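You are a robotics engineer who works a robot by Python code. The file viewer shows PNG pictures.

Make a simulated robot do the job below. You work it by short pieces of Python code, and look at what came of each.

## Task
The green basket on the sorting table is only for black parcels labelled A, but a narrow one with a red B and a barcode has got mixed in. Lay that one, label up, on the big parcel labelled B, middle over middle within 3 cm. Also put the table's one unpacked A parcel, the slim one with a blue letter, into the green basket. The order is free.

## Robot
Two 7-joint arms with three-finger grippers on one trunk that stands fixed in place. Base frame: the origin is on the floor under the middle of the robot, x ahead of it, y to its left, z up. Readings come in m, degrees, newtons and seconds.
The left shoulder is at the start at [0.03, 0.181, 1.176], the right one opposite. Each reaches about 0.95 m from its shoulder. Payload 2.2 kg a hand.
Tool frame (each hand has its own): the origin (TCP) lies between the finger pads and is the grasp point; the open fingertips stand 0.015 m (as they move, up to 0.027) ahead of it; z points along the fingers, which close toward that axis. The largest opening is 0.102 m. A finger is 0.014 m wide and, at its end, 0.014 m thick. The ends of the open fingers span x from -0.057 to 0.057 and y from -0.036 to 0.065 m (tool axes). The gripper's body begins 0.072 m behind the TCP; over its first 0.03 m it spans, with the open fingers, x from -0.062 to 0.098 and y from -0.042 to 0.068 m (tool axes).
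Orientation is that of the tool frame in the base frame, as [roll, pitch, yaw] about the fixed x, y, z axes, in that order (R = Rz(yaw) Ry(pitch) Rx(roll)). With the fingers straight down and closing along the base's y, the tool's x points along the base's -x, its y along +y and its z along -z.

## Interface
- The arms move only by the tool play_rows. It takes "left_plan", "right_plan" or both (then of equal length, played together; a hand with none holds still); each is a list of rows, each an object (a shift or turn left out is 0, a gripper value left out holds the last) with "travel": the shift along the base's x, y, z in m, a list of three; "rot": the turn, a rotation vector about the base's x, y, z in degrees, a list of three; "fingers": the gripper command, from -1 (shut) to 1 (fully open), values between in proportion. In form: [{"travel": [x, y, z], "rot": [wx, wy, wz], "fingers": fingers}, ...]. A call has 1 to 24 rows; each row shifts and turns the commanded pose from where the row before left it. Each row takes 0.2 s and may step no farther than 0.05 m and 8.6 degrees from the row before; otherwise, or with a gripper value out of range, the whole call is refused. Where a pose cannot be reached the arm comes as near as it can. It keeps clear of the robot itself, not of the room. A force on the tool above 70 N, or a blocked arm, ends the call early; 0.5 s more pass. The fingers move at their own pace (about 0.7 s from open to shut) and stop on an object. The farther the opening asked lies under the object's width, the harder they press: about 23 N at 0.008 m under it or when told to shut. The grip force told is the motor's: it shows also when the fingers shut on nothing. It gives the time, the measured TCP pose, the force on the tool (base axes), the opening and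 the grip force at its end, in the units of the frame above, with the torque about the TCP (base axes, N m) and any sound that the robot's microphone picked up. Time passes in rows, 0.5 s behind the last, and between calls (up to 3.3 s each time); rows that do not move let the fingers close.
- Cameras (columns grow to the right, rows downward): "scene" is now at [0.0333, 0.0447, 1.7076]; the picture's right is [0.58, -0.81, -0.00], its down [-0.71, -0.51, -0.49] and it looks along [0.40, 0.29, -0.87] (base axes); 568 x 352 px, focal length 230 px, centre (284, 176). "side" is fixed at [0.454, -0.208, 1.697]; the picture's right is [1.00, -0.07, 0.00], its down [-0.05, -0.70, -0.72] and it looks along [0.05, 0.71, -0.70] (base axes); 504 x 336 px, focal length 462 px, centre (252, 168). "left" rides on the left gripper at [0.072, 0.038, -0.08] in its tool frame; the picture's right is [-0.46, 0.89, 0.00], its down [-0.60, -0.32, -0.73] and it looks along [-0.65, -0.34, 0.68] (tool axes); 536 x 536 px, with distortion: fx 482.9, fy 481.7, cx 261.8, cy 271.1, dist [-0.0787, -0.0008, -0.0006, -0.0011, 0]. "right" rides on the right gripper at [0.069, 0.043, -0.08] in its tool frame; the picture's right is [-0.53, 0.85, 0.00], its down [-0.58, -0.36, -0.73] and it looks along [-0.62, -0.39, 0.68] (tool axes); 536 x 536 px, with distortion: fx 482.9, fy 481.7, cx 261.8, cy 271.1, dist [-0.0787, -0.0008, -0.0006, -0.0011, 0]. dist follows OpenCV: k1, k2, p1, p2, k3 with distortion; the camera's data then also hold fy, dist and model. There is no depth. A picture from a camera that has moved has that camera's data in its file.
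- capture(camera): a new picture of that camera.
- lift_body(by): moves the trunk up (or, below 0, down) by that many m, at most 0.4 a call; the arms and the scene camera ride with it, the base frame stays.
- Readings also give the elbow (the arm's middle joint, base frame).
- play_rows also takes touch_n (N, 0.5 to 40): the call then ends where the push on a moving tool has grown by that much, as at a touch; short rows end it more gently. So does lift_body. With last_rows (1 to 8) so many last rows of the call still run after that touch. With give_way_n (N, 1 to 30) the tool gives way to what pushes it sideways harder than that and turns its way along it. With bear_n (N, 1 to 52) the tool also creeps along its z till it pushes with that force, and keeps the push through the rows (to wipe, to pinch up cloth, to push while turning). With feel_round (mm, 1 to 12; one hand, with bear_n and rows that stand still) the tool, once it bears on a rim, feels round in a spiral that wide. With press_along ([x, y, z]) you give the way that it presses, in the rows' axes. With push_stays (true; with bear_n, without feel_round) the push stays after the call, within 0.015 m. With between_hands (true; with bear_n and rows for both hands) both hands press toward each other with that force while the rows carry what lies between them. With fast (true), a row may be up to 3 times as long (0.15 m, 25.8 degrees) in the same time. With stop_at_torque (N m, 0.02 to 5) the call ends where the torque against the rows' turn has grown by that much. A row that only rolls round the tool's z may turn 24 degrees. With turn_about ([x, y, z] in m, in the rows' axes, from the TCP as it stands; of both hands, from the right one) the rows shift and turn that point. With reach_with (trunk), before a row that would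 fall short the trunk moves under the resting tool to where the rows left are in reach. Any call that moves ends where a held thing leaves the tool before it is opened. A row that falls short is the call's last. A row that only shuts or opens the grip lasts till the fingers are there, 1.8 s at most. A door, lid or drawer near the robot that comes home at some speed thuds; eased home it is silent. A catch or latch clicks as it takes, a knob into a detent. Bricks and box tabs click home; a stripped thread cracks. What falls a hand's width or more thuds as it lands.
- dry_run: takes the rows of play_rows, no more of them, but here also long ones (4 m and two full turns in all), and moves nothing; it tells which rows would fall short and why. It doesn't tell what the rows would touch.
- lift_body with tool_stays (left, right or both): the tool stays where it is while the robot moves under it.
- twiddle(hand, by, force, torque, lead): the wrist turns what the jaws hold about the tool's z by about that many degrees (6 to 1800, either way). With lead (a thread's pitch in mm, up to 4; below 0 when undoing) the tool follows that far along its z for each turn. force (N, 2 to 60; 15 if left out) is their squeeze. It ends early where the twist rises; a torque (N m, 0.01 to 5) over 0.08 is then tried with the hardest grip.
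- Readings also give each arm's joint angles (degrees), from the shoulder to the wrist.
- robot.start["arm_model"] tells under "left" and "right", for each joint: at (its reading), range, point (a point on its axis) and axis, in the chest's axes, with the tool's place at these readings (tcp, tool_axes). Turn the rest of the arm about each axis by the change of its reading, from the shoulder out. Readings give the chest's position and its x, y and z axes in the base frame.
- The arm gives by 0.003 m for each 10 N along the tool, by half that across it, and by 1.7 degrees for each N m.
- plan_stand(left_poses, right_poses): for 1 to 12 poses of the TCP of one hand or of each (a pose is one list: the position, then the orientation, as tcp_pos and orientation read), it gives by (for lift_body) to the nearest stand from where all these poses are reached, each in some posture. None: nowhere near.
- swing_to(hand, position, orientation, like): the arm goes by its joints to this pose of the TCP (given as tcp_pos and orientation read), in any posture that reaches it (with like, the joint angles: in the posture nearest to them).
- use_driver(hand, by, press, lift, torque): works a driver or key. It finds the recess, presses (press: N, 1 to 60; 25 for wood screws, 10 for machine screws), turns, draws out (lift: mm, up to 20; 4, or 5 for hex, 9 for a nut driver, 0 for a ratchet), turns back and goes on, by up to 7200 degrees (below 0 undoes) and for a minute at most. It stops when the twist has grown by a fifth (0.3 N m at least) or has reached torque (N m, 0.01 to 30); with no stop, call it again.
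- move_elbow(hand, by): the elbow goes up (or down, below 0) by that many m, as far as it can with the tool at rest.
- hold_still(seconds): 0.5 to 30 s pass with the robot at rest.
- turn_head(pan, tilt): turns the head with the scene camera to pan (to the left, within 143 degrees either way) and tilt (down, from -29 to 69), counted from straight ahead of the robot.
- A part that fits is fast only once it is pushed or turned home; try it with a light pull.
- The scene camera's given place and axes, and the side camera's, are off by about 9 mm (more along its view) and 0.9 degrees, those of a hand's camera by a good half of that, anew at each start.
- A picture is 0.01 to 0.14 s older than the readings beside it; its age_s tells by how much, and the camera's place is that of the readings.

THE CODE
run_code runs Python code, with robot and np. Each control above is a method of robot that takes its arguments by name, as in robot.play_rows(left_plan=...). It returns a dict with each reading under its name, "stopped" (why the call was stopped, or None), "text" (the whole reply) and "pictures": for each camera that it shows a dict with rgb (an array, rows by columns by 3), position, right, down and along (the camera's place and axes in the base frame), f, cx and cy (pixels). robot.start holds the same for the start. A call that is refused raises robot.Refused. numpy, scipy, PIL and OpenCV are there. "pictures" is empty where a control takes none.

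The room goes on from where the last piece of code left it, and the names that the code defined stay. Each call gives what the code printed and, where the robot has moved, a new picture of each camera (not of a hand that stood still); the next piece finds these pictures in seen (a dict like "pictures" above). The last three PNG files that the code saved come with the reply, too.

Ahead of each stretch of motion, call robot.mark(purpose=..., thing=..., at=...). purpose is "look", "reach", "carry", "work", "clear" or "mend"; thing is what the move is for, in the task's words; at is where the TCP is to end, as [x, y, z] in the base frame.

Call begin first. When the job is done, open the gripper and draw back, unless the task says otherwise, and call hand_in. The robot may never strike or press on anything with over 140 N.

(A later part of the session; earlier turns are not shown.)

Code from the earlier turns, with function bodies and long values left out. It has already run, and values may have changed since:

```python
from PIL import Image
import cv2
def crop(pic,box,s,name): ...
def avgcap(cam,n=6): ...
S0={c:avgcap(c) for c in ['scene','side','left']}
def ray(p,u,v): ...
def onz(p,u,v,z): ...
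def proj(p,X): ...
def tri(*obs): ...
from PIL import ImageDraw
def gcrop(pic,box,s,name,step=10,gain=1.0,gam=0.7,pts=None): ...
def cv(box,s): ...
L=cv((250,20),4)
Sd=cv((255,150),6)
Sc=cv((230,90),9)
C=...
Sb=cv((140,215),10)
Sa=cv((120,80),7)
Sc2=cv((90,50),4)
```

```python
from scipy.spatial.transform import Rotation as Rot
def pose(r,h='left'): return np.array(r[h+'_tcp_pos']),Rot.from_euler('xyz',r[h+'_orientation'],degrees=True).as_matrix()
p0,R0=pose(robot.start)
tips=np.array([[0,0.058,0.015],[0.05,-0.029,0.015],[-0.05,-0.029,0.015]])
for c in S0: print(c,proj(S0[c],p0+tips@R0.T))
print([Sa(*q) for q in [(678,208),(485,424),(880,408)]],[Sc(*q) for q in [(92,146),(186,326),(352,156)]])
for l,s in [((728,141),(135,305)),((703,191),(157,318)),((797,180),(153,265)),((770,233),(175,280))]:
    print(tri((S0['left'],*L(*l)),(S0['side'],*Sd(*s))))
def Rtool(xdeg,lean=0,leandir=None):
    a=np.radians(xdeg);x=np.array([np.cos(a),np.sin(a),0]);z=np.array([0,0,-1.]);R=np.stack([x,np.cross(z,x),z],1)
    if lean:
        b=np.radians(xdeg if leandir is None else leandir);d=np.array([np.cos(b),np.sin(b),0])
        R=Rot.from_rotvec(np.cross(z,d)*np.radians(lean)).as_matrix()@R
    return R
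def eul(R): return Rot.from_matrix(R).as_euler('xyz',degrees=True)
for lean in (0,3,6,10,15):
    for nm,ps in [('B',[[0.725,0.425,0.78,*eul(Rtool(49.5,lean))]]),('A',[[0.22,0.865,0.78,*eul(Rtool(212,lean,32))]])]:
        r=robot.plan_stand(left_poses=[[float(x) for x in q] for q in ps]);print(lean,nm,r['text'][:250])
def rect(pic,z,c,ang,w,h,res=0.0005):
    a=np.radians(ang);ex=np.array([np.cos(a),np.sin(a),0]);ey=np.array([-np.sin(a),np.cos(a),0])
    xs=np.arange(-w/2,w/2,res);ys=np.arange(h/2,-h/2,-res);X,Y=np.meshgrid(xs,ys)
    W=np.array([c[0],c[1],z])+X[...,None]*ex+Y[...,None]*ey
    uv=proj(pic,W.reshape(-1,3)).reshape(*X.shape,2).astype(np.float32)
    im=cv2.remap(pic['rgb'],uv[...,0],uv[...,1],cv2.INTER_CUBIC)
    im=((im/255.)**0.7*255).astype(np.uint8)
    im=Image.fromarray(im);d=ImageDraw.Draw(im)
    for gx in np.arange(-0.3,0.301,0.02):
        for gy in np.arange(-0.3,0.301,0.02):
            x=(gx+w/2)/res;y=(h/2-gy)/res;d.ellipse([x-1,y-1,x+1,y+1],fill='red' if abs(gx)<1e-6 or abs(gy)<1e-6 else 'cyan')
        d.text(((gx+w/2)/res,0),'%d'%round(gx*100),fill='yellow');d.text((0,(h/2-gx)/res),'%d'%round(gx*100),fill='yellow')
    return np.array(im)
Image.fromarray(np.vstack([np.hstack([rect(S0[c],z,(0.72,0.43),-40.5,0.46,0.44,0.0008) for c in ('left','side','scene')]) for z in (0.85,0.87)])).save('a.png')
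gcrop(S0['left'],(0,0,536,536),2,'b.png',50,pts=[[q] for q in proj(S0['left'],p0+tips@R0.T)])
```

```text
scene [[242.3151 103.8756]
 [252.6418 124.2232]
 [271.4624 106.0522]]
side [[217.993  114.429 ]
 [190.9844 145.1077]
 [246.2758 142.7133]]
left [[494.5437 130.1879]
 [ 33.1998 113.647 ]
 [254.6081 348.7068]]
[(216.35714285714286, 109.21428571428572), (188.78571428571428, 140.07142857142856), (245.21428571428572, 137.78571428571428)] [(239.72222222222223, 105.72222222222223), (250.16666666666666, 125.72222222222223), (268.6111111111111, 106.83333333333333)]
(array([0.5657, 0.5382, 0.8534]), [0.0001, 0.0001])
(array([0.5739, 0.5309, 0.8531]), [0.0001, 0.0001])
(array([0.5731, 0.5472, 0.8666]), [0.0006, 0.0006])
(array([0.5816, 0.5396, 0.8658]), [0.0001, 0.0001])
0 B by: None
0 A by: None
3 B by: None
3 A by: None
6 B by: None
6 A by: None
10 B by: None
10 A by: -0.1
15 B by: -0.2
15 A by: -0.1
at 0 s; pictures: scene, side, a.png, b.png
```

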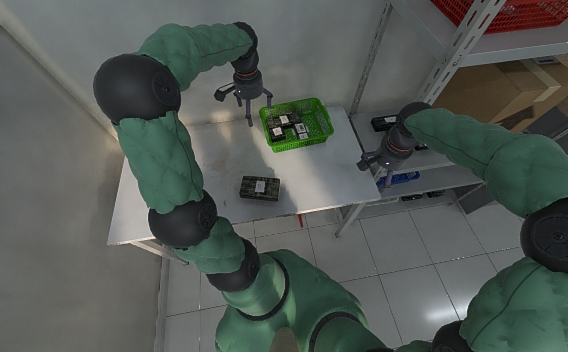

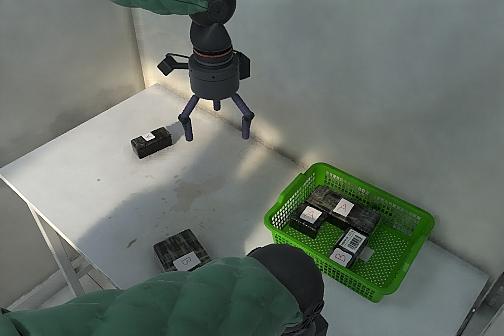

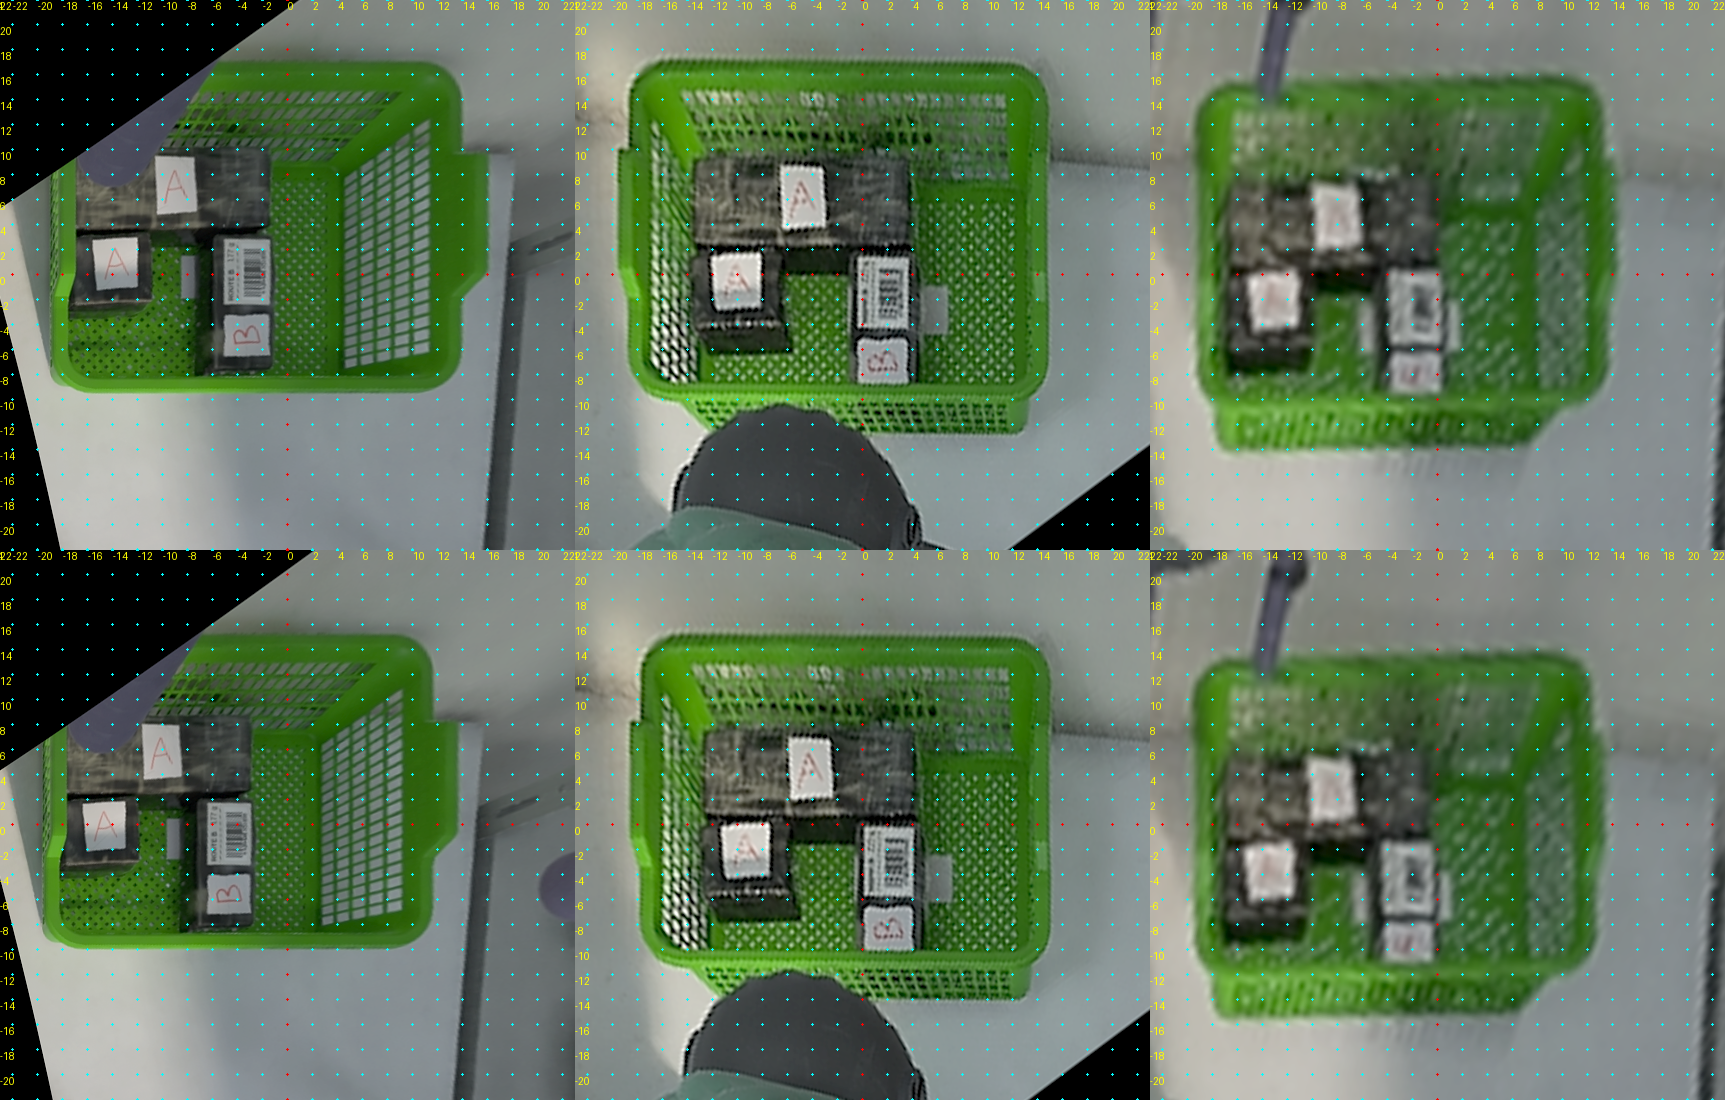

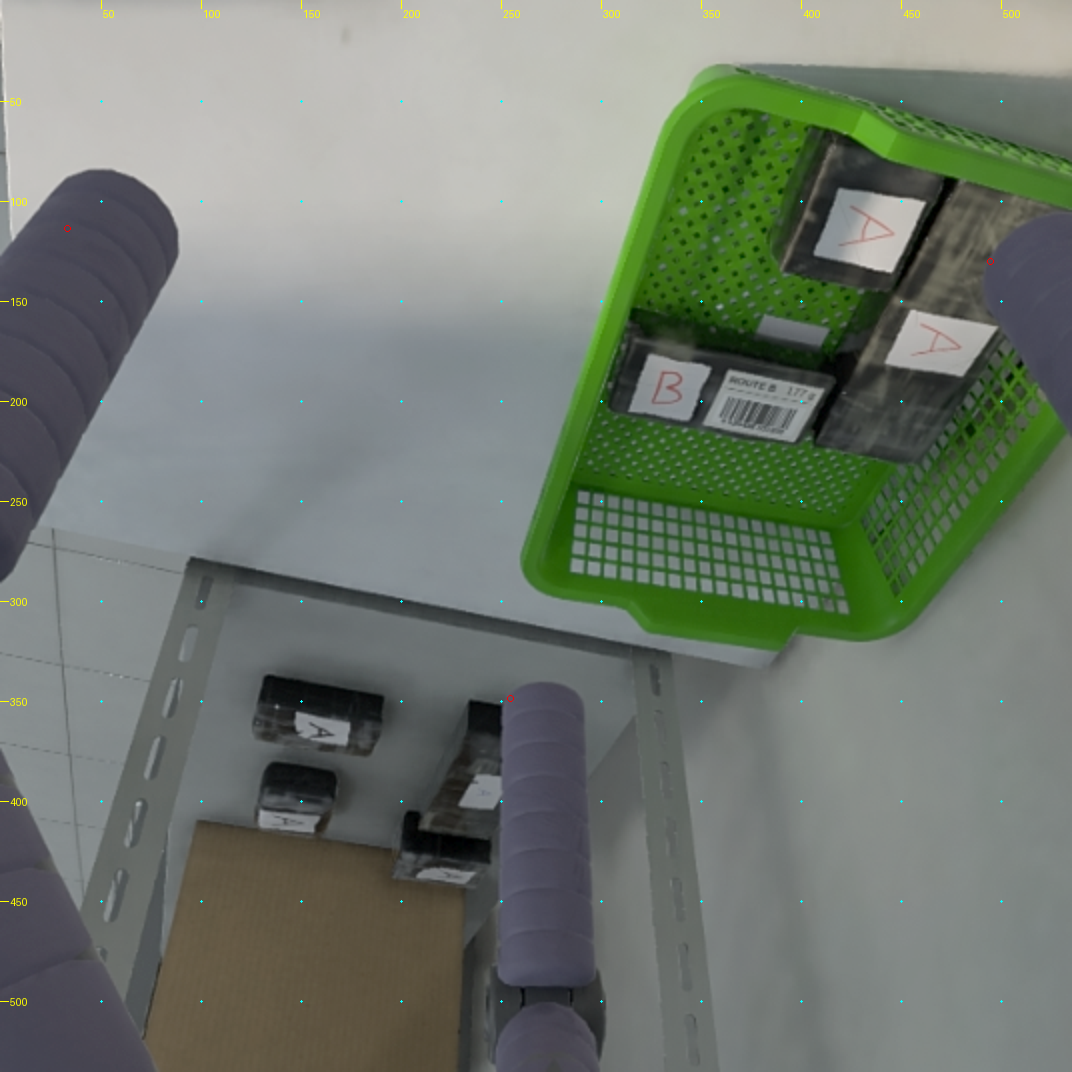

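```python
from scipy.optimize import least_squares
def corr(p,x):
    q=dict(p);A=np.stack([p['right'],p['down'],p['along']],1)
    q['position']=p['position']+A@x[:3];B=A@Rot.from_rotvec(x[3:6]).as_matrix()
    q['right'],q['down'],q['along']=B.T;return q
OBS=[] # (name, cam, pic, (u,v), sigma)
for k,(l,s,c) in C.items():
    OBS+=[(k,'left',S0['left'],L(*l),.6),(k,'side',S0['side'],Sd(*s),.5),(k,'scene',S0['scene'],Sc(*c),.5)]
for i,(s,c) in enumerate([((495,137),(120,771)),((133,306),(86,930)),((532,364),(238,817)),((329,463),(224,917)),((611,468),(318,820))]):
    OBS+=[('B%d'%i,'side',S0['side'],Sb(*s),.7),('B%d'%i,'scene',S0['scene'],Sc(*c),.7)]
for i,(l,s) in enumerate([((728,141),(135,305)),((703,191),(157,318)),((797,180),(153,265)),((770,233),(175,280))]):
    OBS+=[('h%d'%i,'left',S0['left'],L(*l),1),('h%d'%i,'side',S0['side'],Sd(*s),1)]
OBS+=[('stain','side',S0['side'],(131.5,242.9),.7),('stain','scene',S0['scene'],Sc2(540,613),.7)]
OBS+=[('tc','side',S0['side'],(-2,171),2),('tc','scene',S0['scene'],Sc2(67,779),1)]
KN=[]
W=p0+tips@R0.T
for X,q in zip(W,[(678,208),(485,424),(880,408)]): KN.append((X,'side',S0['side'],Sa(*q),1))
for X,q in zip(W,[(92,146),(186,326),(352,156)]): KN.append((X,'scene',S0['scene'],Sc(*q),.8))
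for X,q in zip(W,[(527,138),(55,116),(271,354)]): KN.append((X,'left',S0['left'],q,5))
cams=['left','side','scene']
def BA():
    names=sorted({o[0] for o in OBS})
    X0=np.array([tri(*[(o[2],*o[3]) for o in OBS if o[0]==n])[0] for n in names])
    def f(x):
        cx={c:x[6*i:6*i+6] for i,c in enumerate(cams)};X=dict(zip(names,x[18:].reshape(-1,3)));r=[]
        for n,c,p,uv,s in OBS: r+=list((proj(corr(p,cx[c]),X[n])[0]-uv)/s)
        for Y,c,p,uv,s in KN: r+=list((proj(corr(p,cx[c]),Y)[0]-uv)/s)
        for c in cams:
            k=.55 if c=='left' else 1
            r+=list(cx[c]/(k*np.array([.006,.006,.01,.01,.01,.01])))
        return np.array(r)
    s=least_squares(f,np.r_[np.zeros(18),X0.ravel()],x_scale=0.01,loss='soft_l1')
    print('cost',s.cost,len(s.fun))
    return {c:s.x[6*i:6*i+6] for i,c in enumerate(cams)},dict(zip(names,s.x[18:].reshape(-1,3)))
CX,PT=BA();print(CX);[print(k,v) for k,v in PT.items()]
M=robot.start['arm_model']['left']
def fk(q,chest,allp=False):
    R=np.eye(3);t=np.zeros(3);ps=[]
    for i in range(7):
        a=np.array(M['axis'][i]);a=a/np.linalg.norm(a);p=np.array(M['point'][i]);ps.append(R@p+t)
        Ri=Rot.from_rotvec(a*np.radians(q[i]-M['at'][i])).as_matrix()
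        t=t+R@(p-Ri@p);R=R@Ri
    CA=np.array(robot.start['chest axes']).T
    if allp: return np.array(ps)@CA.T+chest
    return CA@(R@np.array(M['tcp'])+t)+chest,CA@R@np.array(M['tool_axes']).T
ch0=np.array(robot.start['chest position'])
print(fk(M['at'],ch0))
lo,hi=np.array(M['range']).T
def ik(p,R,chest,q0=None):
    q0=np.array(M['at'] if q0 is None else q0,float)
    def f(q):
        a,B=fk(q,chest);return np.r_[(a-p)*1000,Rot.from_matrix(B@R.T).as_rotvec()*3000,(q-q0)*0.002]
    s=least_squares(f,np.clip(q0,lo+.1,hi-.1),bounds=(lo,hi));return s.x.round(1),round(np.linalg.norm(s.fun[:3]),1)
for dz in (-.1,-.17,-.24):
  for lean in (0,5,10,15):
    print(dz,lean,'B',*ik(np.array([0.725,0.425,0.78]),Rtool(49.5,lean),ch0+[0,0,dz],[20,60,10,30,0,80,-130]),'A',*ik(np.array([0.22,0.865,0.78]),Rtool(212,lean,32),ch0+[0,0,dz],[70,60,10,30,0,80,-20]))
```

```text
cost 10.42988005634724 152
{'left': array([-0.0056, -0.0017,  0.0023, -0.001 , -0.0007, -0.0007]), 'side': array([ 0.0009,  0.0024,  0.0039, -0.0074,  0.0023, -0.0038]), 'scene': array([ 0.0038, -0.0026, -0.0014,  0.0001,  0.0031,  0.0114])}
B0 [0.3518 0.4984 0.7955]
B1 [0.27   0.4481 0.8038]
B2 [0.363  0.4293 0.7986]
B3 [0.3173 0.4028 0.8004]
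B4 [0.3823 0.3934 0.807 ]
a1 [0.6515 0.5557 0.7944]
a2 [0.6849 0.5313 0.7939]
a3 [0.6559 0.4972 0.7935]
a4 [0.6254 0.5183 0.7946]
bc1 [0.7084 0.4334 0.7901]
bc2 [0.7465 0.4788 0.7905]
bc3 [0.7799 0.4513 0.7897]
bc4 [0.7409 0.4061 0.7888]
h0 [0.5684 0.5335 0.8418]
h1 [0.5766 0.526  0.8418]
h2 [0.5757 0.5426 0.8549]
h3 [0.5845 0.5349 0.8547]
l1 [0.7128 0.5354 0.7937]
l2 [0.7484 0.5774 0.7905]
l3 [0.7712 0.5533 0.7943]
l4 [0.7426 0.5144 0.7925]
stain [0.2078 0.4904 0.7595]
tc [-0.2058  0.7706  0.7518]
(array([0.4327, 0.4512, 1.1625]), array([[-1.    ,  0.    ,  0.0018],
       [-0.    ,  1.    ,  0.0004],
       [-0.0018,  0.0004, -1.    ]]))
-0.1 0 B [  19.9   88.5  -11.5   17.7  -19.2   78.8 -147.7] 14.1 A [ 74.   58.3   7.4  25.5  -5.8  69.5 -40.9] 0.0
-0.1 5 B [  19.2   80.4   -0.8   19.   -22.5   71.3 -144.9] 0.0 A [ 75.2  50.9  13.7  31.4  -1.8  61.  -43.4] 0.0
-0.1 10 B [  18.6   67.5   13.    25.6  -27.4   60.9 -139.4] 0.0 A [ 76.4  45.5  18.3  35.6   3.   54.  -47.1] 0.0
-0.1 15 B [  17.9   60.6   20.4   29.7  -33.1   53.5 -133.8] 0.0 A [ 77.6  41.2  22.7  38.5   8.9  48.  -52.1] 0.0
-0.17 0 B [  18.1   83.3  -11.5   17.7  -19.1   84.2 -147.7] 11.0 A [ 73.4  51.2   7.4  28.7  -5.9  73.5 -40.7] 0.0
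-0.17 5 B [  17.4   71.3    2.7   21.6  -22.4   74.8 -144.4] 0.0 A [ 74.6  44.3  12.7  34.6  -1.9  65.3 -42.9] 0.0
-0.17 10 B [  16.7   60.6   12.9   28.7  -26.9   65.  -139.6] 0.0 A [ 75.9  39.2  16.7  39.2   2.6  58.4 -46.2] 0.0
-0.17 15 B [  16.    54.1   19.4   33.4  -32.2   57.7 -134.5] 0.0 A [ 77.1  34.9  20.5  42.6   8.1  52.3 -50.7] 0.0
-0.24 0 B [  16.3   78.2  -11.5   17.7  -19.2   89.6 -147.7] 14.5 A [ 72.8  48.2   4.3  28.2  -5.9  80.1 -40.8] 0.0
-0.24 5 B [  15.6   70.4   -2.3   20.2  -22.2   82.2 -145.4] 0.0 A [ 74.   40.7   9.7  35.   -2.1  71.6 -42.5] 0.0
-0.24 10 B [  14.8   57.4   10.    28.9  -26.2   71.2 -140.6] 0.0 A [ 75.3  35.3  13.6  40.1   2.2  64.5 -45.3] 0.0
-0.24 15 B [  14.    50.3   16.3   34.6  -30.9   63.5 -136. ] 0.0 A [ 76.6  30.8  17.1  44.1   7.2  58.1 -49.1] 0.0
at 0 s; pictures: none, as the robot has not moved
```

```python
def cc(c,p): return corr(p,CX[c])
def quad(p,f,qs,z,nm):
    B=np.array([onz(p,*f(*q),z) for q in qs]);print(nm,B.mean(0),np.linalg.norm(B-np.roll(B,-1,0),axis=1),np.degrees(np.arctan2(*(B[1]-B[0]+B[2]-B[3])[1::-1])).round(1));return B
quad(cc('left',S0['left']),L,[(265,592),(672,677),(607,812),(216,742)],.79,'nB')
quad(cc('scene',S0['scene']),Sc,[(120,771),(451,799),(435,968),(86,932)],.80,'bigB')
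quad(cc('side',S0['side']),Sa,[(75,420),(305,326),(358,383),(128,484)],.79,'A')
print(onz(cc('side',S0['side']),*Sa(141,555),.75),onz(cc('side',S0['side']),*Sa(367,452),.75))
def row(pa,Ra,pb,Rb,f=None):
    d={'travel':[float(x) for x in pb-pa],'rot':[float(x) for x in Rot.from_matrix(Rb@Ra.T).as_rotvec(degrees=True)]}
    if f is not None:d['fingers']=float(f)
    return d
for lean in (4,7,10,13):
    r=robot.dry_run(left_plan=[row(p0,R0,np.array([0.72,0.435,0.775+.16]),Rtool(49.5,lean))]);print(lean,'B',r['text'][:500])
for lean in (0,4,7,10):
    r=robot.dry_run(left_plan=[row(p0,R0,np.array([0.23,0.85,0.775+.16]),Rtool(212,lean,32))]);print(lean,'A',r['text'][:500])
```

```text
nB [0.7237 0.4237 0.79  ] [0.1231 0.0523 0.1247 0.0541] 49.6
bigB [0.3519 0.3991 0.8   ] [0.1686 0.0929 0.1707 0.0902] -61.0
A [0.2271 0.8529 0.79  ] [0.1085 0.0472 0.1085 0.0497] 32.1
[0.1933 0.8026 0.75  ] [0.2848 0.8624 0.75  ]
4 B every row is in reach
7 B every row is in reach
10 B every row is in reach
13 B every row is in reach
0 A every row is in reach
4 A every row is in reach
7 A every row is in reach
10 A every row is in reach
at 0 s; pictures: scene, side
```

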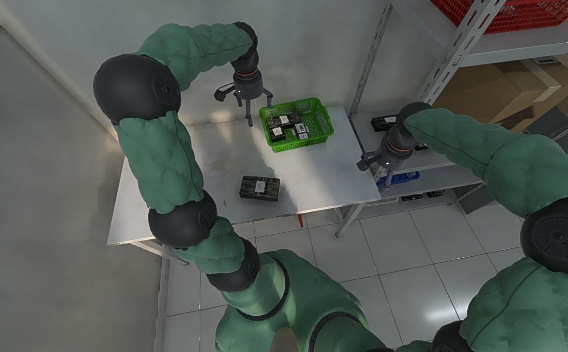

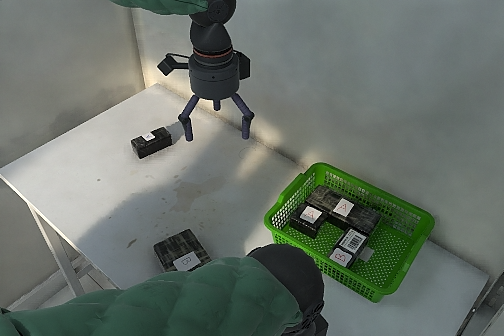

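```python
from scipy.spatial.transform import Slerp
def ease(n,a=0.25):
    t=(np.arange(n)+.5)/n;v=np.minimum(1,np.minimum(t,1-t)/a+0.15);s=np.r_[0,np.cumsum(v)];return s/s[-1]
def path(pts,Ra,Rb,n,f=None,a=0.25,rs=(0,1)):
    pts=np.array(pts,float);from math import comb
    k=len(pts)-1;T=np.linspace(0,1,400)
    Bz=sum(comb(k,i)*(T**i*(1-T)**(k-i))[:,None]*pts[i] for i in range(k+1))
    l=np.r_[0,np.cumsum(np.linalg.norm(np.diff(Bz,axis=0),axis=1))];l/=l[-1]
    s=ease(n,a);Ps=np.stack([np.interp(s,l,Bz[:,j]) for j in range(3)],1)
    Rs=Slerp([0,1],Rot.from_matrix([Ra,Rb]))(np.clip((s-rs[0])/(rs[1]-rs[0]),0,1)).as_matrix()
    rows=[row(Ps[i],Rs[i],Ps[i+1],Rs[i+1],f) for i in range(n)]
    print('max step',max(np.linalg.norm(r['travel']) for r in rows).round(4),max(np.linalg.norm(r['rot']) for r in rows).round(2))
    global lastP;lastP=Ps
    return rows
def show(r):
    print({k:r[k] for k in r if k.startswith('left') or k in('stopped','time','chest position') or 'sound' in k})
cB=np.array([0.7237,0.4237,0.79]);RB=Rtool(49.6,6)
gB=cB-0.013*RB[:,1]+0.003*RB[:,0];gB[2]=0.785
pre=gB-0.10*RB[:,2];print(gB,pre)
robot.mark(purpose='reach',thing='narrow parcel with the red B',at=[float(x) for x in gB])
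r=robot.lift_body(by=-0.11);show(r)
p,R=pose(r)
rows=path([p,pre+[-0.03,0,0.13],pre],R,RB,20,f=1,a=.2,rs=(0,.95))
d=robot.dry_run(left_plan=rows);print(d['text'])
if 'every row' in d['text']:
    r=robot.play_rows(left_plan=rows);show(r)
```

```text
[0.7157 0.4344 0.785 ] [0.709  0.4264 0.8845]
{'stopped': None, 'time': 2.0, 'left_tcp_pos': [0.4359, 0.4524, 1.0509], 'left_orientation': [-180.0, 0.0, -180.0], 'left_contact_force': [-0.3, -0.4, -0.3], 'left_wrist_torque': [0.01, -0.03, 0.02], 'left_opening': 0.1, 'left_grip_force': 0.2, 'left_joint angles': [24.0, 3.5, 12.1, 90.9, -19.9, 66.2, -17.1], 'left_elbow': [0.1202, 0.3451, 1.3865], 'chest position': [0.003, 0.0019, 1.0649]}
max step 0.0199 8.01
every row is in reach
{'stopped': None, 'time': 7.2, 'left_tcp_pos': [0.7075, 0.4242, 0.8855], 'left_orientation': [-179.8, -5.9, 49.7], 'left_contact_force': [0.0, -0.5, 0.2], 'left_wrist_torque': [-0.02, -0.01, -0.01], 'left_opening': 0.1, 'left_grip_force': 0.1, 'left_joint angles': [16.4, 58.5, 1.2, 42.4, -24.1, 68.3, -140.3], 'left_elbow': [0.3572, 0.3262, 1.1828], "left joints allow a turn about the tool's z of": [30.0, -310.0], 'chest position': [0.0035, 0.0013, 1.0648]}
at 7 s; pictures: scene, right, left, side
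```

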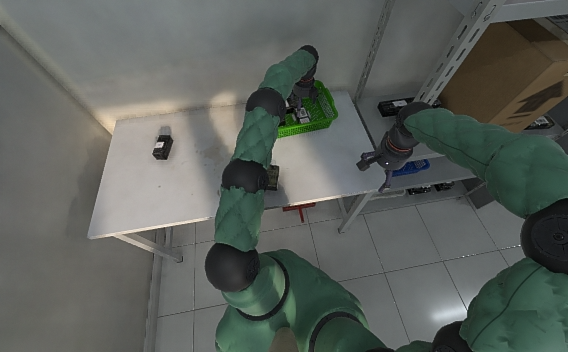

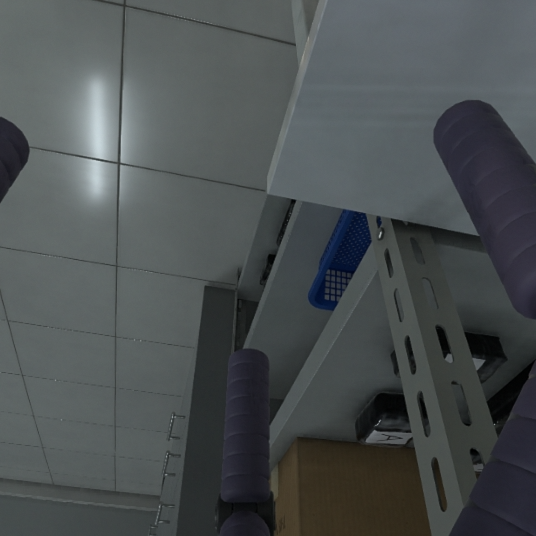

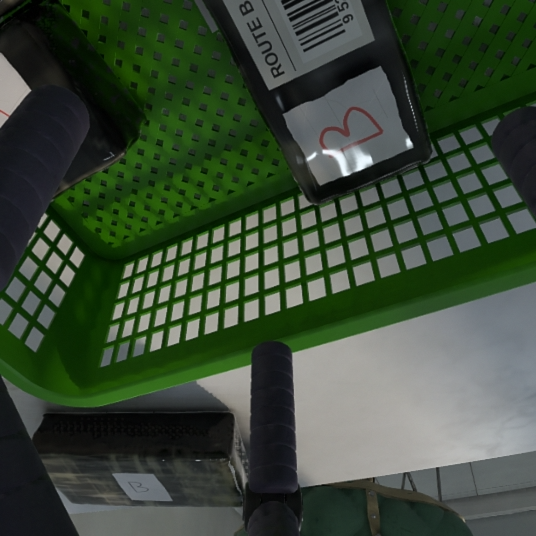

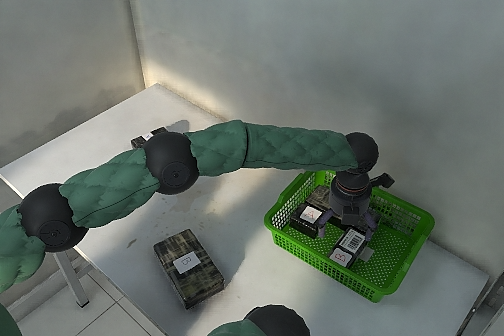

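```python
r1=r
S1={c:avgcap(c) for c in ['scene','side','left']}
nB=quad(cc('left',S0['left']),L,[(265,592),(672,677),(607,812),(216,742)],.79,'nB')
pl=cc('left',S1['left'])
gcrop(S1['left'],(180,0,460,230),4,'a.png',20,pts=[proj(pl,nB[[0,1,2,3,0]])]+[proj(pl,PT[k]) for k in('bc1','bc4')])
gcrop(S1['side'],(140,215,240,320),9,'b.png')
gcrop(S1['left'],(20,390,270,530),5,'c.png',20,gam=.55,pts=[proj(pl,PT[k]) for k in('B0','B1','B2','B3','B4')])
```

```text
nB [0.7237 0.4237 0.79  ] [0.1231 0.0523 0.1247 0.0541] 49.6
at 7 s; pictures: a.png, b.png, c.png
```

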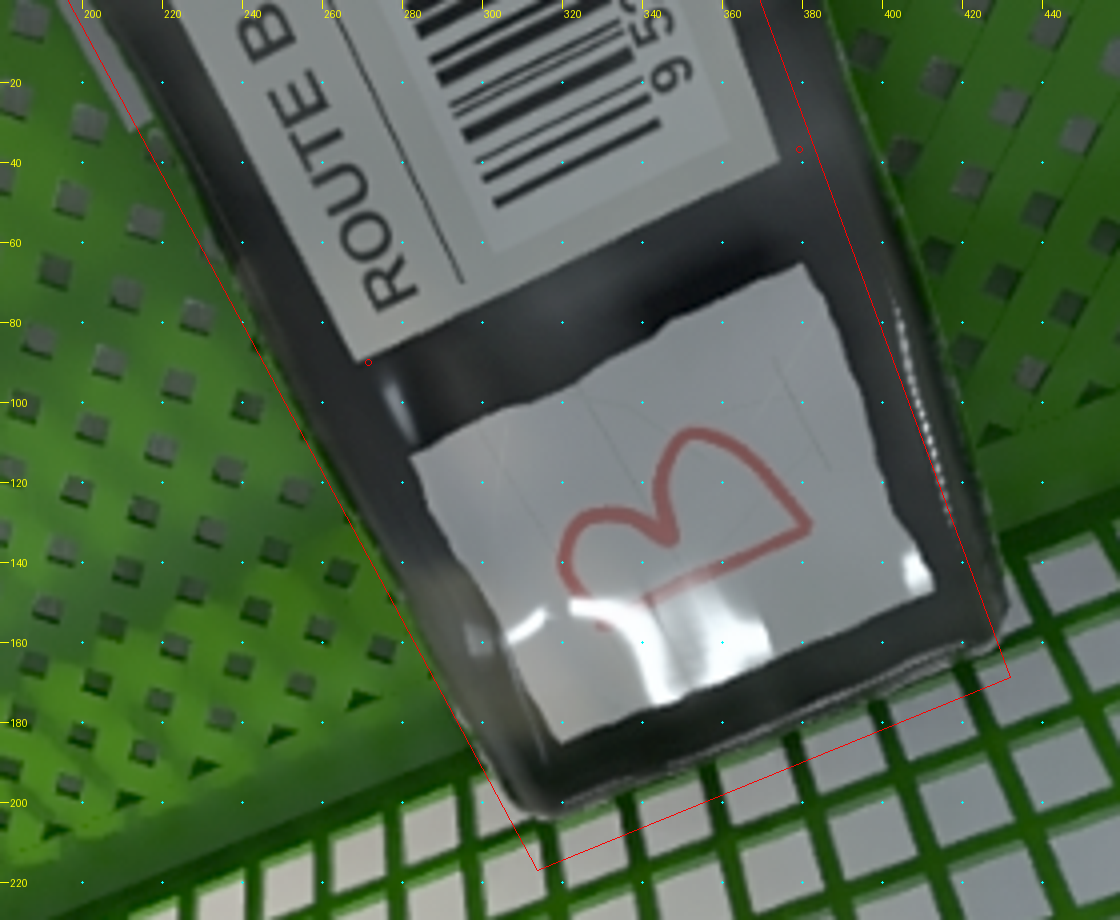

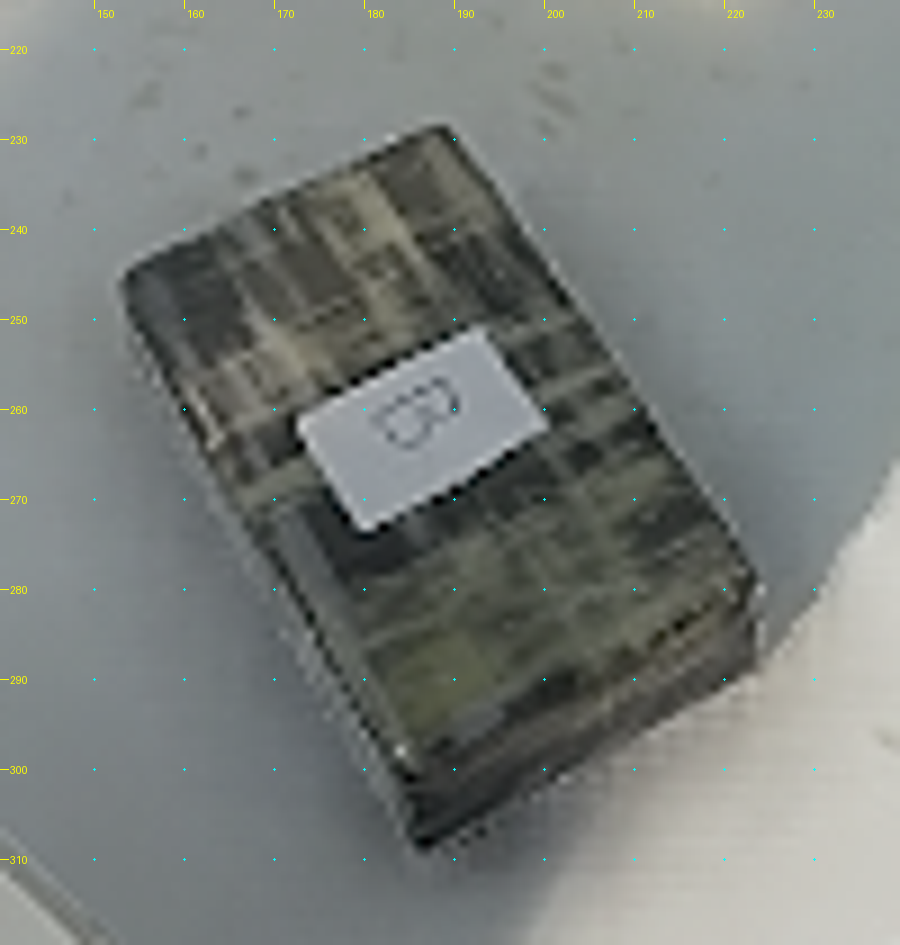

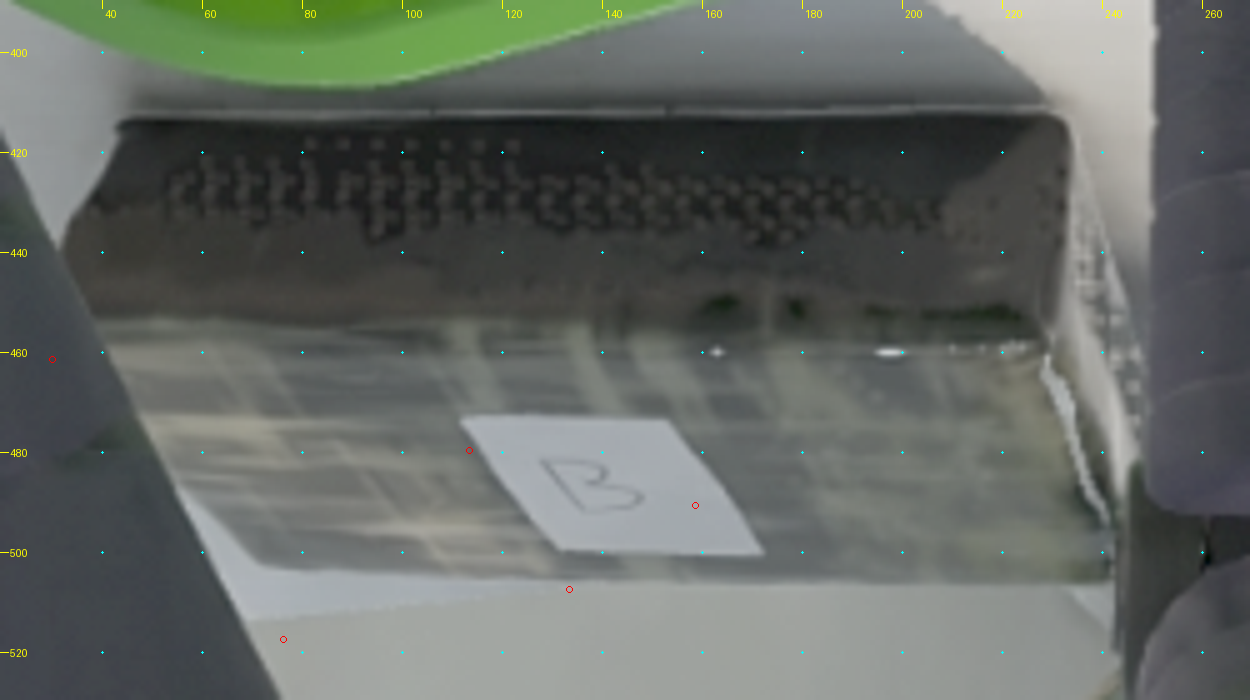

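```python
L1=cv((180,0),4);Sb1=cv((140,215),9);L2=cv((20,390),5)
OBS+=[('bc1','left',S1['left'],L1(358,362),1),('bc4','left',S1['left'],L1(781,159),1)]
for n,a,b in [('bl1',(410,457),(422,653)),('bl2',(804,262),(378,762)),('bl3',(936,591),(257,743)),('bl4',(561,744),(297,627))]:
    OBS+=[(n,'left',S1['left'],L1(*a),1),(n,'left',S0['left'],L(*b),.6)]
OBS+=[('B2','left',S1['left'],L2(459,417),.7),('B3','left',S1['left'],L2(560,549),.7),('B4','left',S1['left'],L2(667,420),.7),
('B5','left',S1['left'],L2(766,555),.7),('B5','side',S1['side'],Sb1(361,535),.6),('B5','scene',S0['scene'],Sc(306,923),.6)]
CX,PT=BA();print(CX);[print(k,v) for k,v in PT.items()]
pl=cc('left',S1['left'])
ex=np.array([np.cos(np.radians(49.6)),np.sin(np.radians(49.6)),0]);ey=np.array([ex[1],-ex[0],0])
def loc(X): X=np.array(X)-cB;return np.array([X@ex,X@ey,X[2]+cB[2]])
for q in [(85,0),(300,420),(505,790),(828,0),(930,290),(1005,580),(600,803),(960,660)]: print(q,loc(onz(pl,*L1(*q),PT['bc1'][2]-0.003)))
quad(cc('left',S0['left']),L,[(265,592),(672,677),(607,812),(216,742)],PT['bc1'][2]-0.002,'nB')
bB=quad(cc('side',S1['side']),Sb1,[(447,120),(757,578),(412,770),(115,275)],PT['B2'][2]-0.002,'bigB')
for z in(.745,.75,.755):print(z,onz(cc('side',S1['side']),*Sb1(420,855),z),onz(cc('side',S1['side']),*Sb1(760,668),z),onz(pl,*L2(1068,115),z))
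print(bB)
for q in [(200,372),(400,305),(500,280)]: print('rim',loc(onz(pl,*q,PT['h0'][2])))
for q in [(200,213),(270,185),(480,100)]: print('floor edge',loc(onz(pl,*q,.755)))
gcrop(S1['scene'],(140,120,190,170),18,'a.png',5)
gcrop(S1['side'],(310,150,410,280),8,'b.png',pts=[proj(cc('side',S1['side']),X) for X in pose(r1)[0]+tips@pose(r1)[1].T])
```

```text
cost 12.901769836471118 184
{'left': array([-0.0052, -0.0013,  0.0008,  0.0005, -0.0006, -0.001 ]), 'side': array([ 0.0007,  0.0017,  0.0065, -0.0084,  0.0025, -0.0059]), 'scene': array([ 0.0046, -0.0011, -0.0041,  0.0007,  0.001 ,  0.0141])}
B0 [0.352  0.502  0.7904]
B1 [0.2698 0.452  0.7978]
B2 [0.3633 0.4322 0.7939]
B3 [0.3176 0.4059 0.7941]
B4 [0.3829 0.4006 0.795 ]
B5 [0.3357 0.3715 0.7941]
a1 [0.6519 0.5571 0.7929]
a2 [0.6853 0.5326 0.7928]
a3 [0.6562 0.4983 0.7923]
a4 [0.6256 0.5195 0.7932]
bc1 [0.7084 0.4341 0.7895]
bc2 [0.7467 0.4799 0.7897]
bc3 [0.78   0.4523 0.789 ]
bc4 [0.7403 0.4069 0.7889]
bl1 [0.7018 0.4258 0.7896]
bl2 [0.7335 0.4006 0.7899]
bl3 [0.7103 0.3713 0.7896]
bl4 [0.6779 0.3975 0.7885]
h0 [0.5687 0.5348 0.8402]
h1 [0.5769 0.5273 0.8402]
h2 [0.5761 0.544  0.8533]
h3 [0.5849 0.5362 0.8532]
l1 [0.7132 0.5366 0.7926]
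l2 [0.7488 0.5788 0.7895]
l3 [0.7715 0.5546 0.7934]
l4 [0.7428 0.5156 0.7916]
stain [0.2071 0.4952 0.7521]
tc [-0.2125  0.7837  0.7386]
(85, 0) [ 0.0365 -0.0255  0.7865]
(300, 420) [-0.0056 -0.0267  0.7865]
(505, 790) [-0.0535 -0.0263  0.7865]
(828, 0) [0.008  0.0318 0.7865]
(930, 290) [-0.02    0.0322  0.7865]
(1005, 580) [-0.0521  0.0305  0.7865]
(600, 803) [-0.0597 -0.0174  0.7865]
(960, 660) [-0.0592  0.0238  0.7865]
nB [0.7252 0.4244 0.7875] [0.124  0.0526 0.1256 0.0544] 49.6
bigB [0.3509 0.4049 0.7919] [0.1683 0.0957 0.1704 0.097 ] -61.0
0.745 [0.3477 0.3105 0.745 ] [0.4326 0.3572 0.745 ] [0.4234 0.3499 0.745 ]
0.75 [0.3483 0.3078 0.75  ] [0.4327 0.3543 0.75  ] [0.4312 0.3522 0.75  ]
0.755 [0.3488 0.3051 0.755 ] [0.4328 0.3513 0.755 ] [0.439  0.3546 0.755 ]
[[0.3526 0.502  0.7919]
 [0.4335 0.3545 0.7919]
 [0.3503 0.3072 0.7919]
 [0.2672 0.456  0.7919]]
rim [-0.0857 -0.0934  0.8402]
rim [-0.0808 -0.0004  0.8402]
rim [-0.0836  0.0362  0.8402]
floor edge [-0.0571 -0.0898  0.755 ]
floor edge [-0.0578 -0.0476  0.755 ]
floor edge [-0.0584  0.0588  0.755 ]
at 7 s; pictures: a.png, b.png
```

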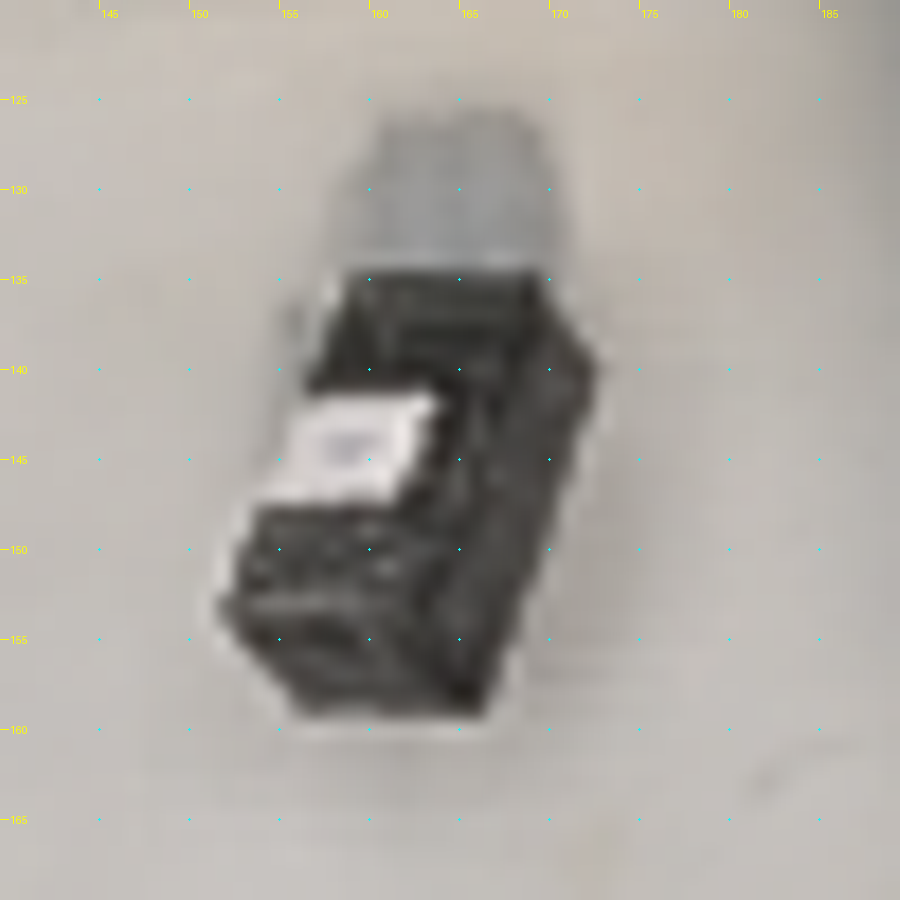

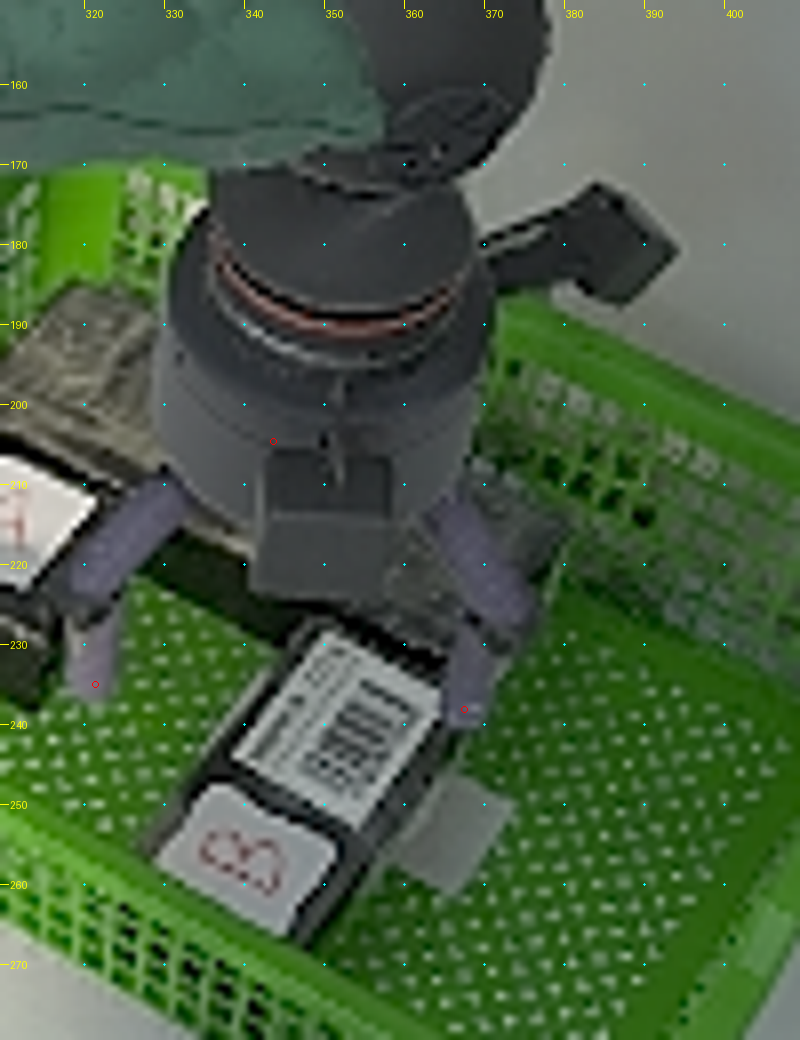

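```python
cB2=cB+0.0015*ex+0.0015*ey
gB=cB2-0.0125*ey-0.001*ex;gB[2]=0.788
p,R=pose(r1);print(gB)
robot.mark(purpose='reach',thing='narrow parcel with the red B',at=[float(x) for x in gB])
rows=path([p,gB],R,RB,8,f=1)
d=robot.dry_run(left_plan=rows);print(d['text'])
if 'every row' in d['text']:
    r=robot.play_rows(left_plan=rows,touch_n=6);show(r)
```

```text
[0.7156 0.4312 0.788 ]
max step 0.0149 0.04
every row is in reach
{'stopped': None, 'time': 11.7, 'left_tcp_pos': [0.7152, 0.4317, 0.7864], 'left_orientation': [-179.9, -5.8, 49.7], 'left_contact_force': [0.2, 0.2, -0.9], 'left_wrist_torque': [0.0, 0.02, -0.01], 'left_opening': 0.1, 'left_grip_force': 0.2, 'left_joint angles': [19.2, 69.4, 1.1, 35.3, -24.3, 63.8, -141.4], 'left_elbow': [0.3755, 0.3242, 1.1098], "left joints allow a turn about the tool's z of": [30.0, -310.0], 'chest position': [0.0037, 0.0014, 1.0648]}
at 12 s; pictures: scene, left, side
```

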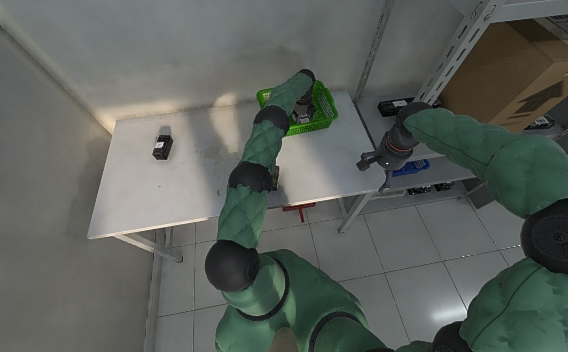

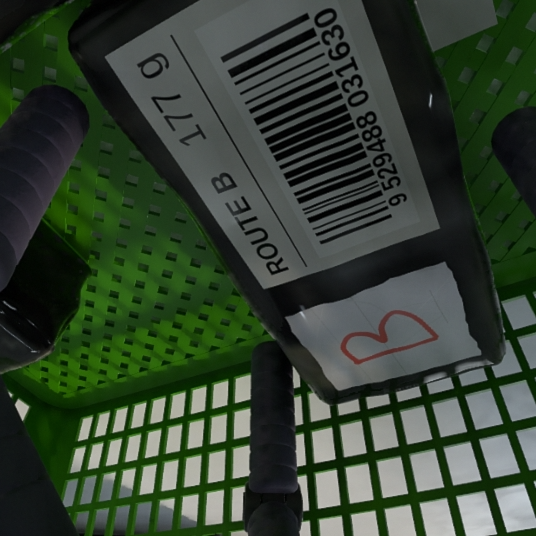

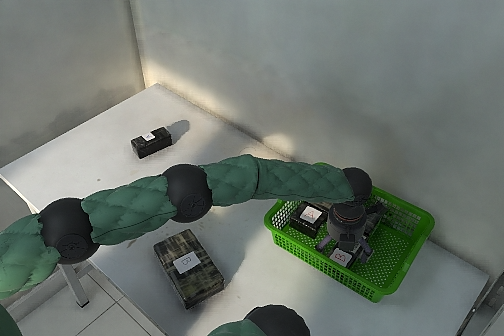

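```python
r2=r;S2={'left':avgcap('left',3)}
r=robot.play_rows(left_plan=[{'fingers':-1}]);show(r)
```

```text
{'stopped': None, 'time': 13.5, 'left_tcp_pos': [0.7171, 0.4321, 0.7864], 'left_orientation': [180.0, -6.2, 49.5], 'left_contact_force': [0.1, 0.8, -0.9], 'left_mean force': [0.23, 0.0, 0.16], 'left_wrist_torque': [0.03, -0.01, 0.01], 'left_opening': 0.0841, 'left_grip_force': 22.7, 'left_joint angles': [19.2, 69.0, 1.4, 35.8, -24.6, 63.2, -141.2], 'left_elbow': [0.3723, 0.3273, 1.1158], "left joints allow a turn about the tool's z of": [30.0, -310.0], 'chest position': [0.0039, 0.0015, 1.0647]}
at 14 s; pictures: scene, left, side
```

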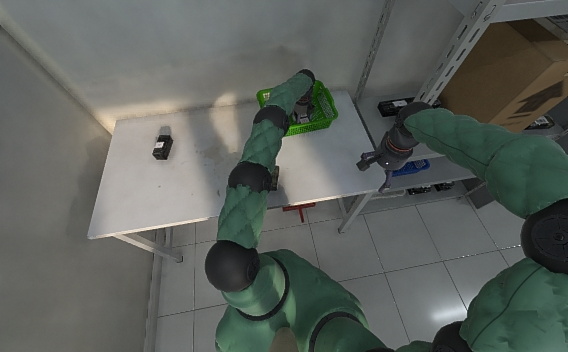

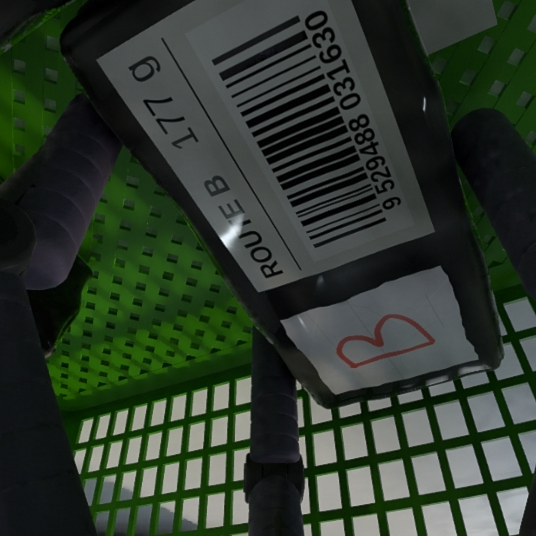

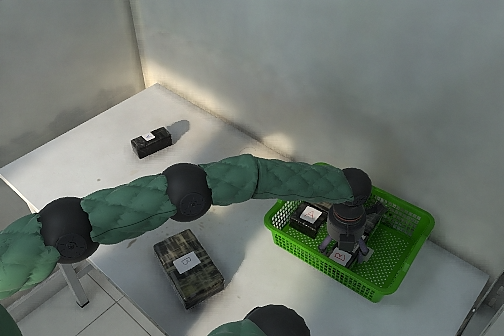

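```python
r3=r;S3={'left':avgcap('left',3)}
from math import comb
def bez(pts,m=200):
    pts=np.array(pts,float);k=len(pts)-1;T=np.linspace(0,1,m)
    return sum(comb(k,i)*(T**i*(1-T)**(k-i))[:,None]*pts[i] for i in range(k+1))
def mpath(segs,Ra,Rb,n,f=None,a=0.25,rs=(0,1)):
    Bz=np.vstack([bez(s) for s in segs])
    l=np.r_[0,np.cumsum(np.linalg.norm(np.diff(Bz,axis=0),axis=1)+1e-12)];l/=l[-1]
    s=ease(n,a);Ps=np.stack([np.interp(s,l,Bz[:,j]) for j in range(3)],1)
    t=np.clip((np.arange(n+1)/n-rs[0])/(rs[1]-rs[0]),0,1);t=np.interp(t,np.linspace(0,1,51),ease(50,.2))
    Rs=Slerp([0,1],Rot.from_matrix([Ra,Rb]))(t).as_matrix()
    rows=[row(Ps[i],Rs[i],Ps[i+1],Rs[i+1],f) for i in range(n)]
    print('max step',max(np.linalg.norm(r['travel']) for r in rows).round(4),max(np.linalg.norm(r['rot']) for r in rows).round(2))
    global lastP;lastP=Ps
    return rows
def go(rows,**k):
    d=robot.dry_run(left_plan=rows);print(d['text'])
    if 'every row' in d['text']:
        r=robot.play_rows(left_plan=rows,**k);show(r);return r
p,R=pose(r3);Z=np.array([0,0,1.])
Rz=Rot.from_euler('z',119-49.6,degrees=True).as_matrix()
cBig=np.array([0.351,0.404,0.794])
tB=cBig+Rz@(p-cB2);tB[2]=p[2]+(0.794-0.753);print(tB)
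up=p+0.105*Z-0.008*ex
robot.mark(purpose='carry',thing='narrow parcel with the red B',at=[float(x) for x in tB])
rows=mpath([[p,up],[up,up+0.045*Z-0.004*ex,up+0.045*Z+[-.08,0,0],tB+0.11*Z,tB+0.018*Z]],R,Rz@R,24,rs=(.33,.95),a=.3)
print(lastP)
r=go(rows)
```

```text
[0.3402 0.3987 0.8274]
max step 0.0278 5.45
[[0.7171 0.4321 0.7864]
 [0.7168 0.4317 0.7925]
 [0.7163 0.4312 0.8024]
 [0.7156 0.4304 0.8162]
 [0.7148 0.4293 0.8339]
 [0.7137 0.4281 0.8554]
 [0.7124 0.4266 0.8808]
 [0.7057 0.425  0.907 ]
 [0.6816 0.4237 0.9201]
 [0.6544 0.4222 0.9255]
 [0.6267 0.4207 0.928 ]
 [0.5989 0.419  0.9287]
 [0.5712 0.4171 0.9284]
 [0.5434 0.4152 0.927 ]
 [0.5158 0.4132 0.9247]
 [0.4882 0.4111 0.9214]
 [0.4608 0.409  0.917 ]
 [0.4336 0.4068 0.9113]
 [0.407  0.4046 0.9037]
 [0.3834 0.4026 0.8945]
 [0.3646 0.4009 0.884 ]
 [0.3513 0.3997 0.8724]
 [0.3436 0.3991 0.861 ]
 [0.3407 0.3988 0.8515]
 [0.3402 0.3987 0.8454]]
every row is in reach
{'stopped': None, 'time': 19.6, 'left_tcp_pos': [0.3379, 0.3996, 0.8449], 'left_orientation': [-180.0, -6.1, 118.7], 'left_contact_force': [-0.2, 0.1, -1.8], 'left_wrist_torque': [-0.01, 0.01, -0.01], 'left_opening': 0.0841, 'left_grip_force': 23.4, 'left_joint angles': [29.6, -2.5, 34.6, 110.2, -43.6, 35.3, -54.7], 'left_elbow': [0.1367, 0.3497, 1.3519], "left joints allow a turn about the tool's z of": [120.0, -240.0], 'chest position': [0.003, 0.0011, 1.065]}
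at 20 s; pictures: scene, left, side
```

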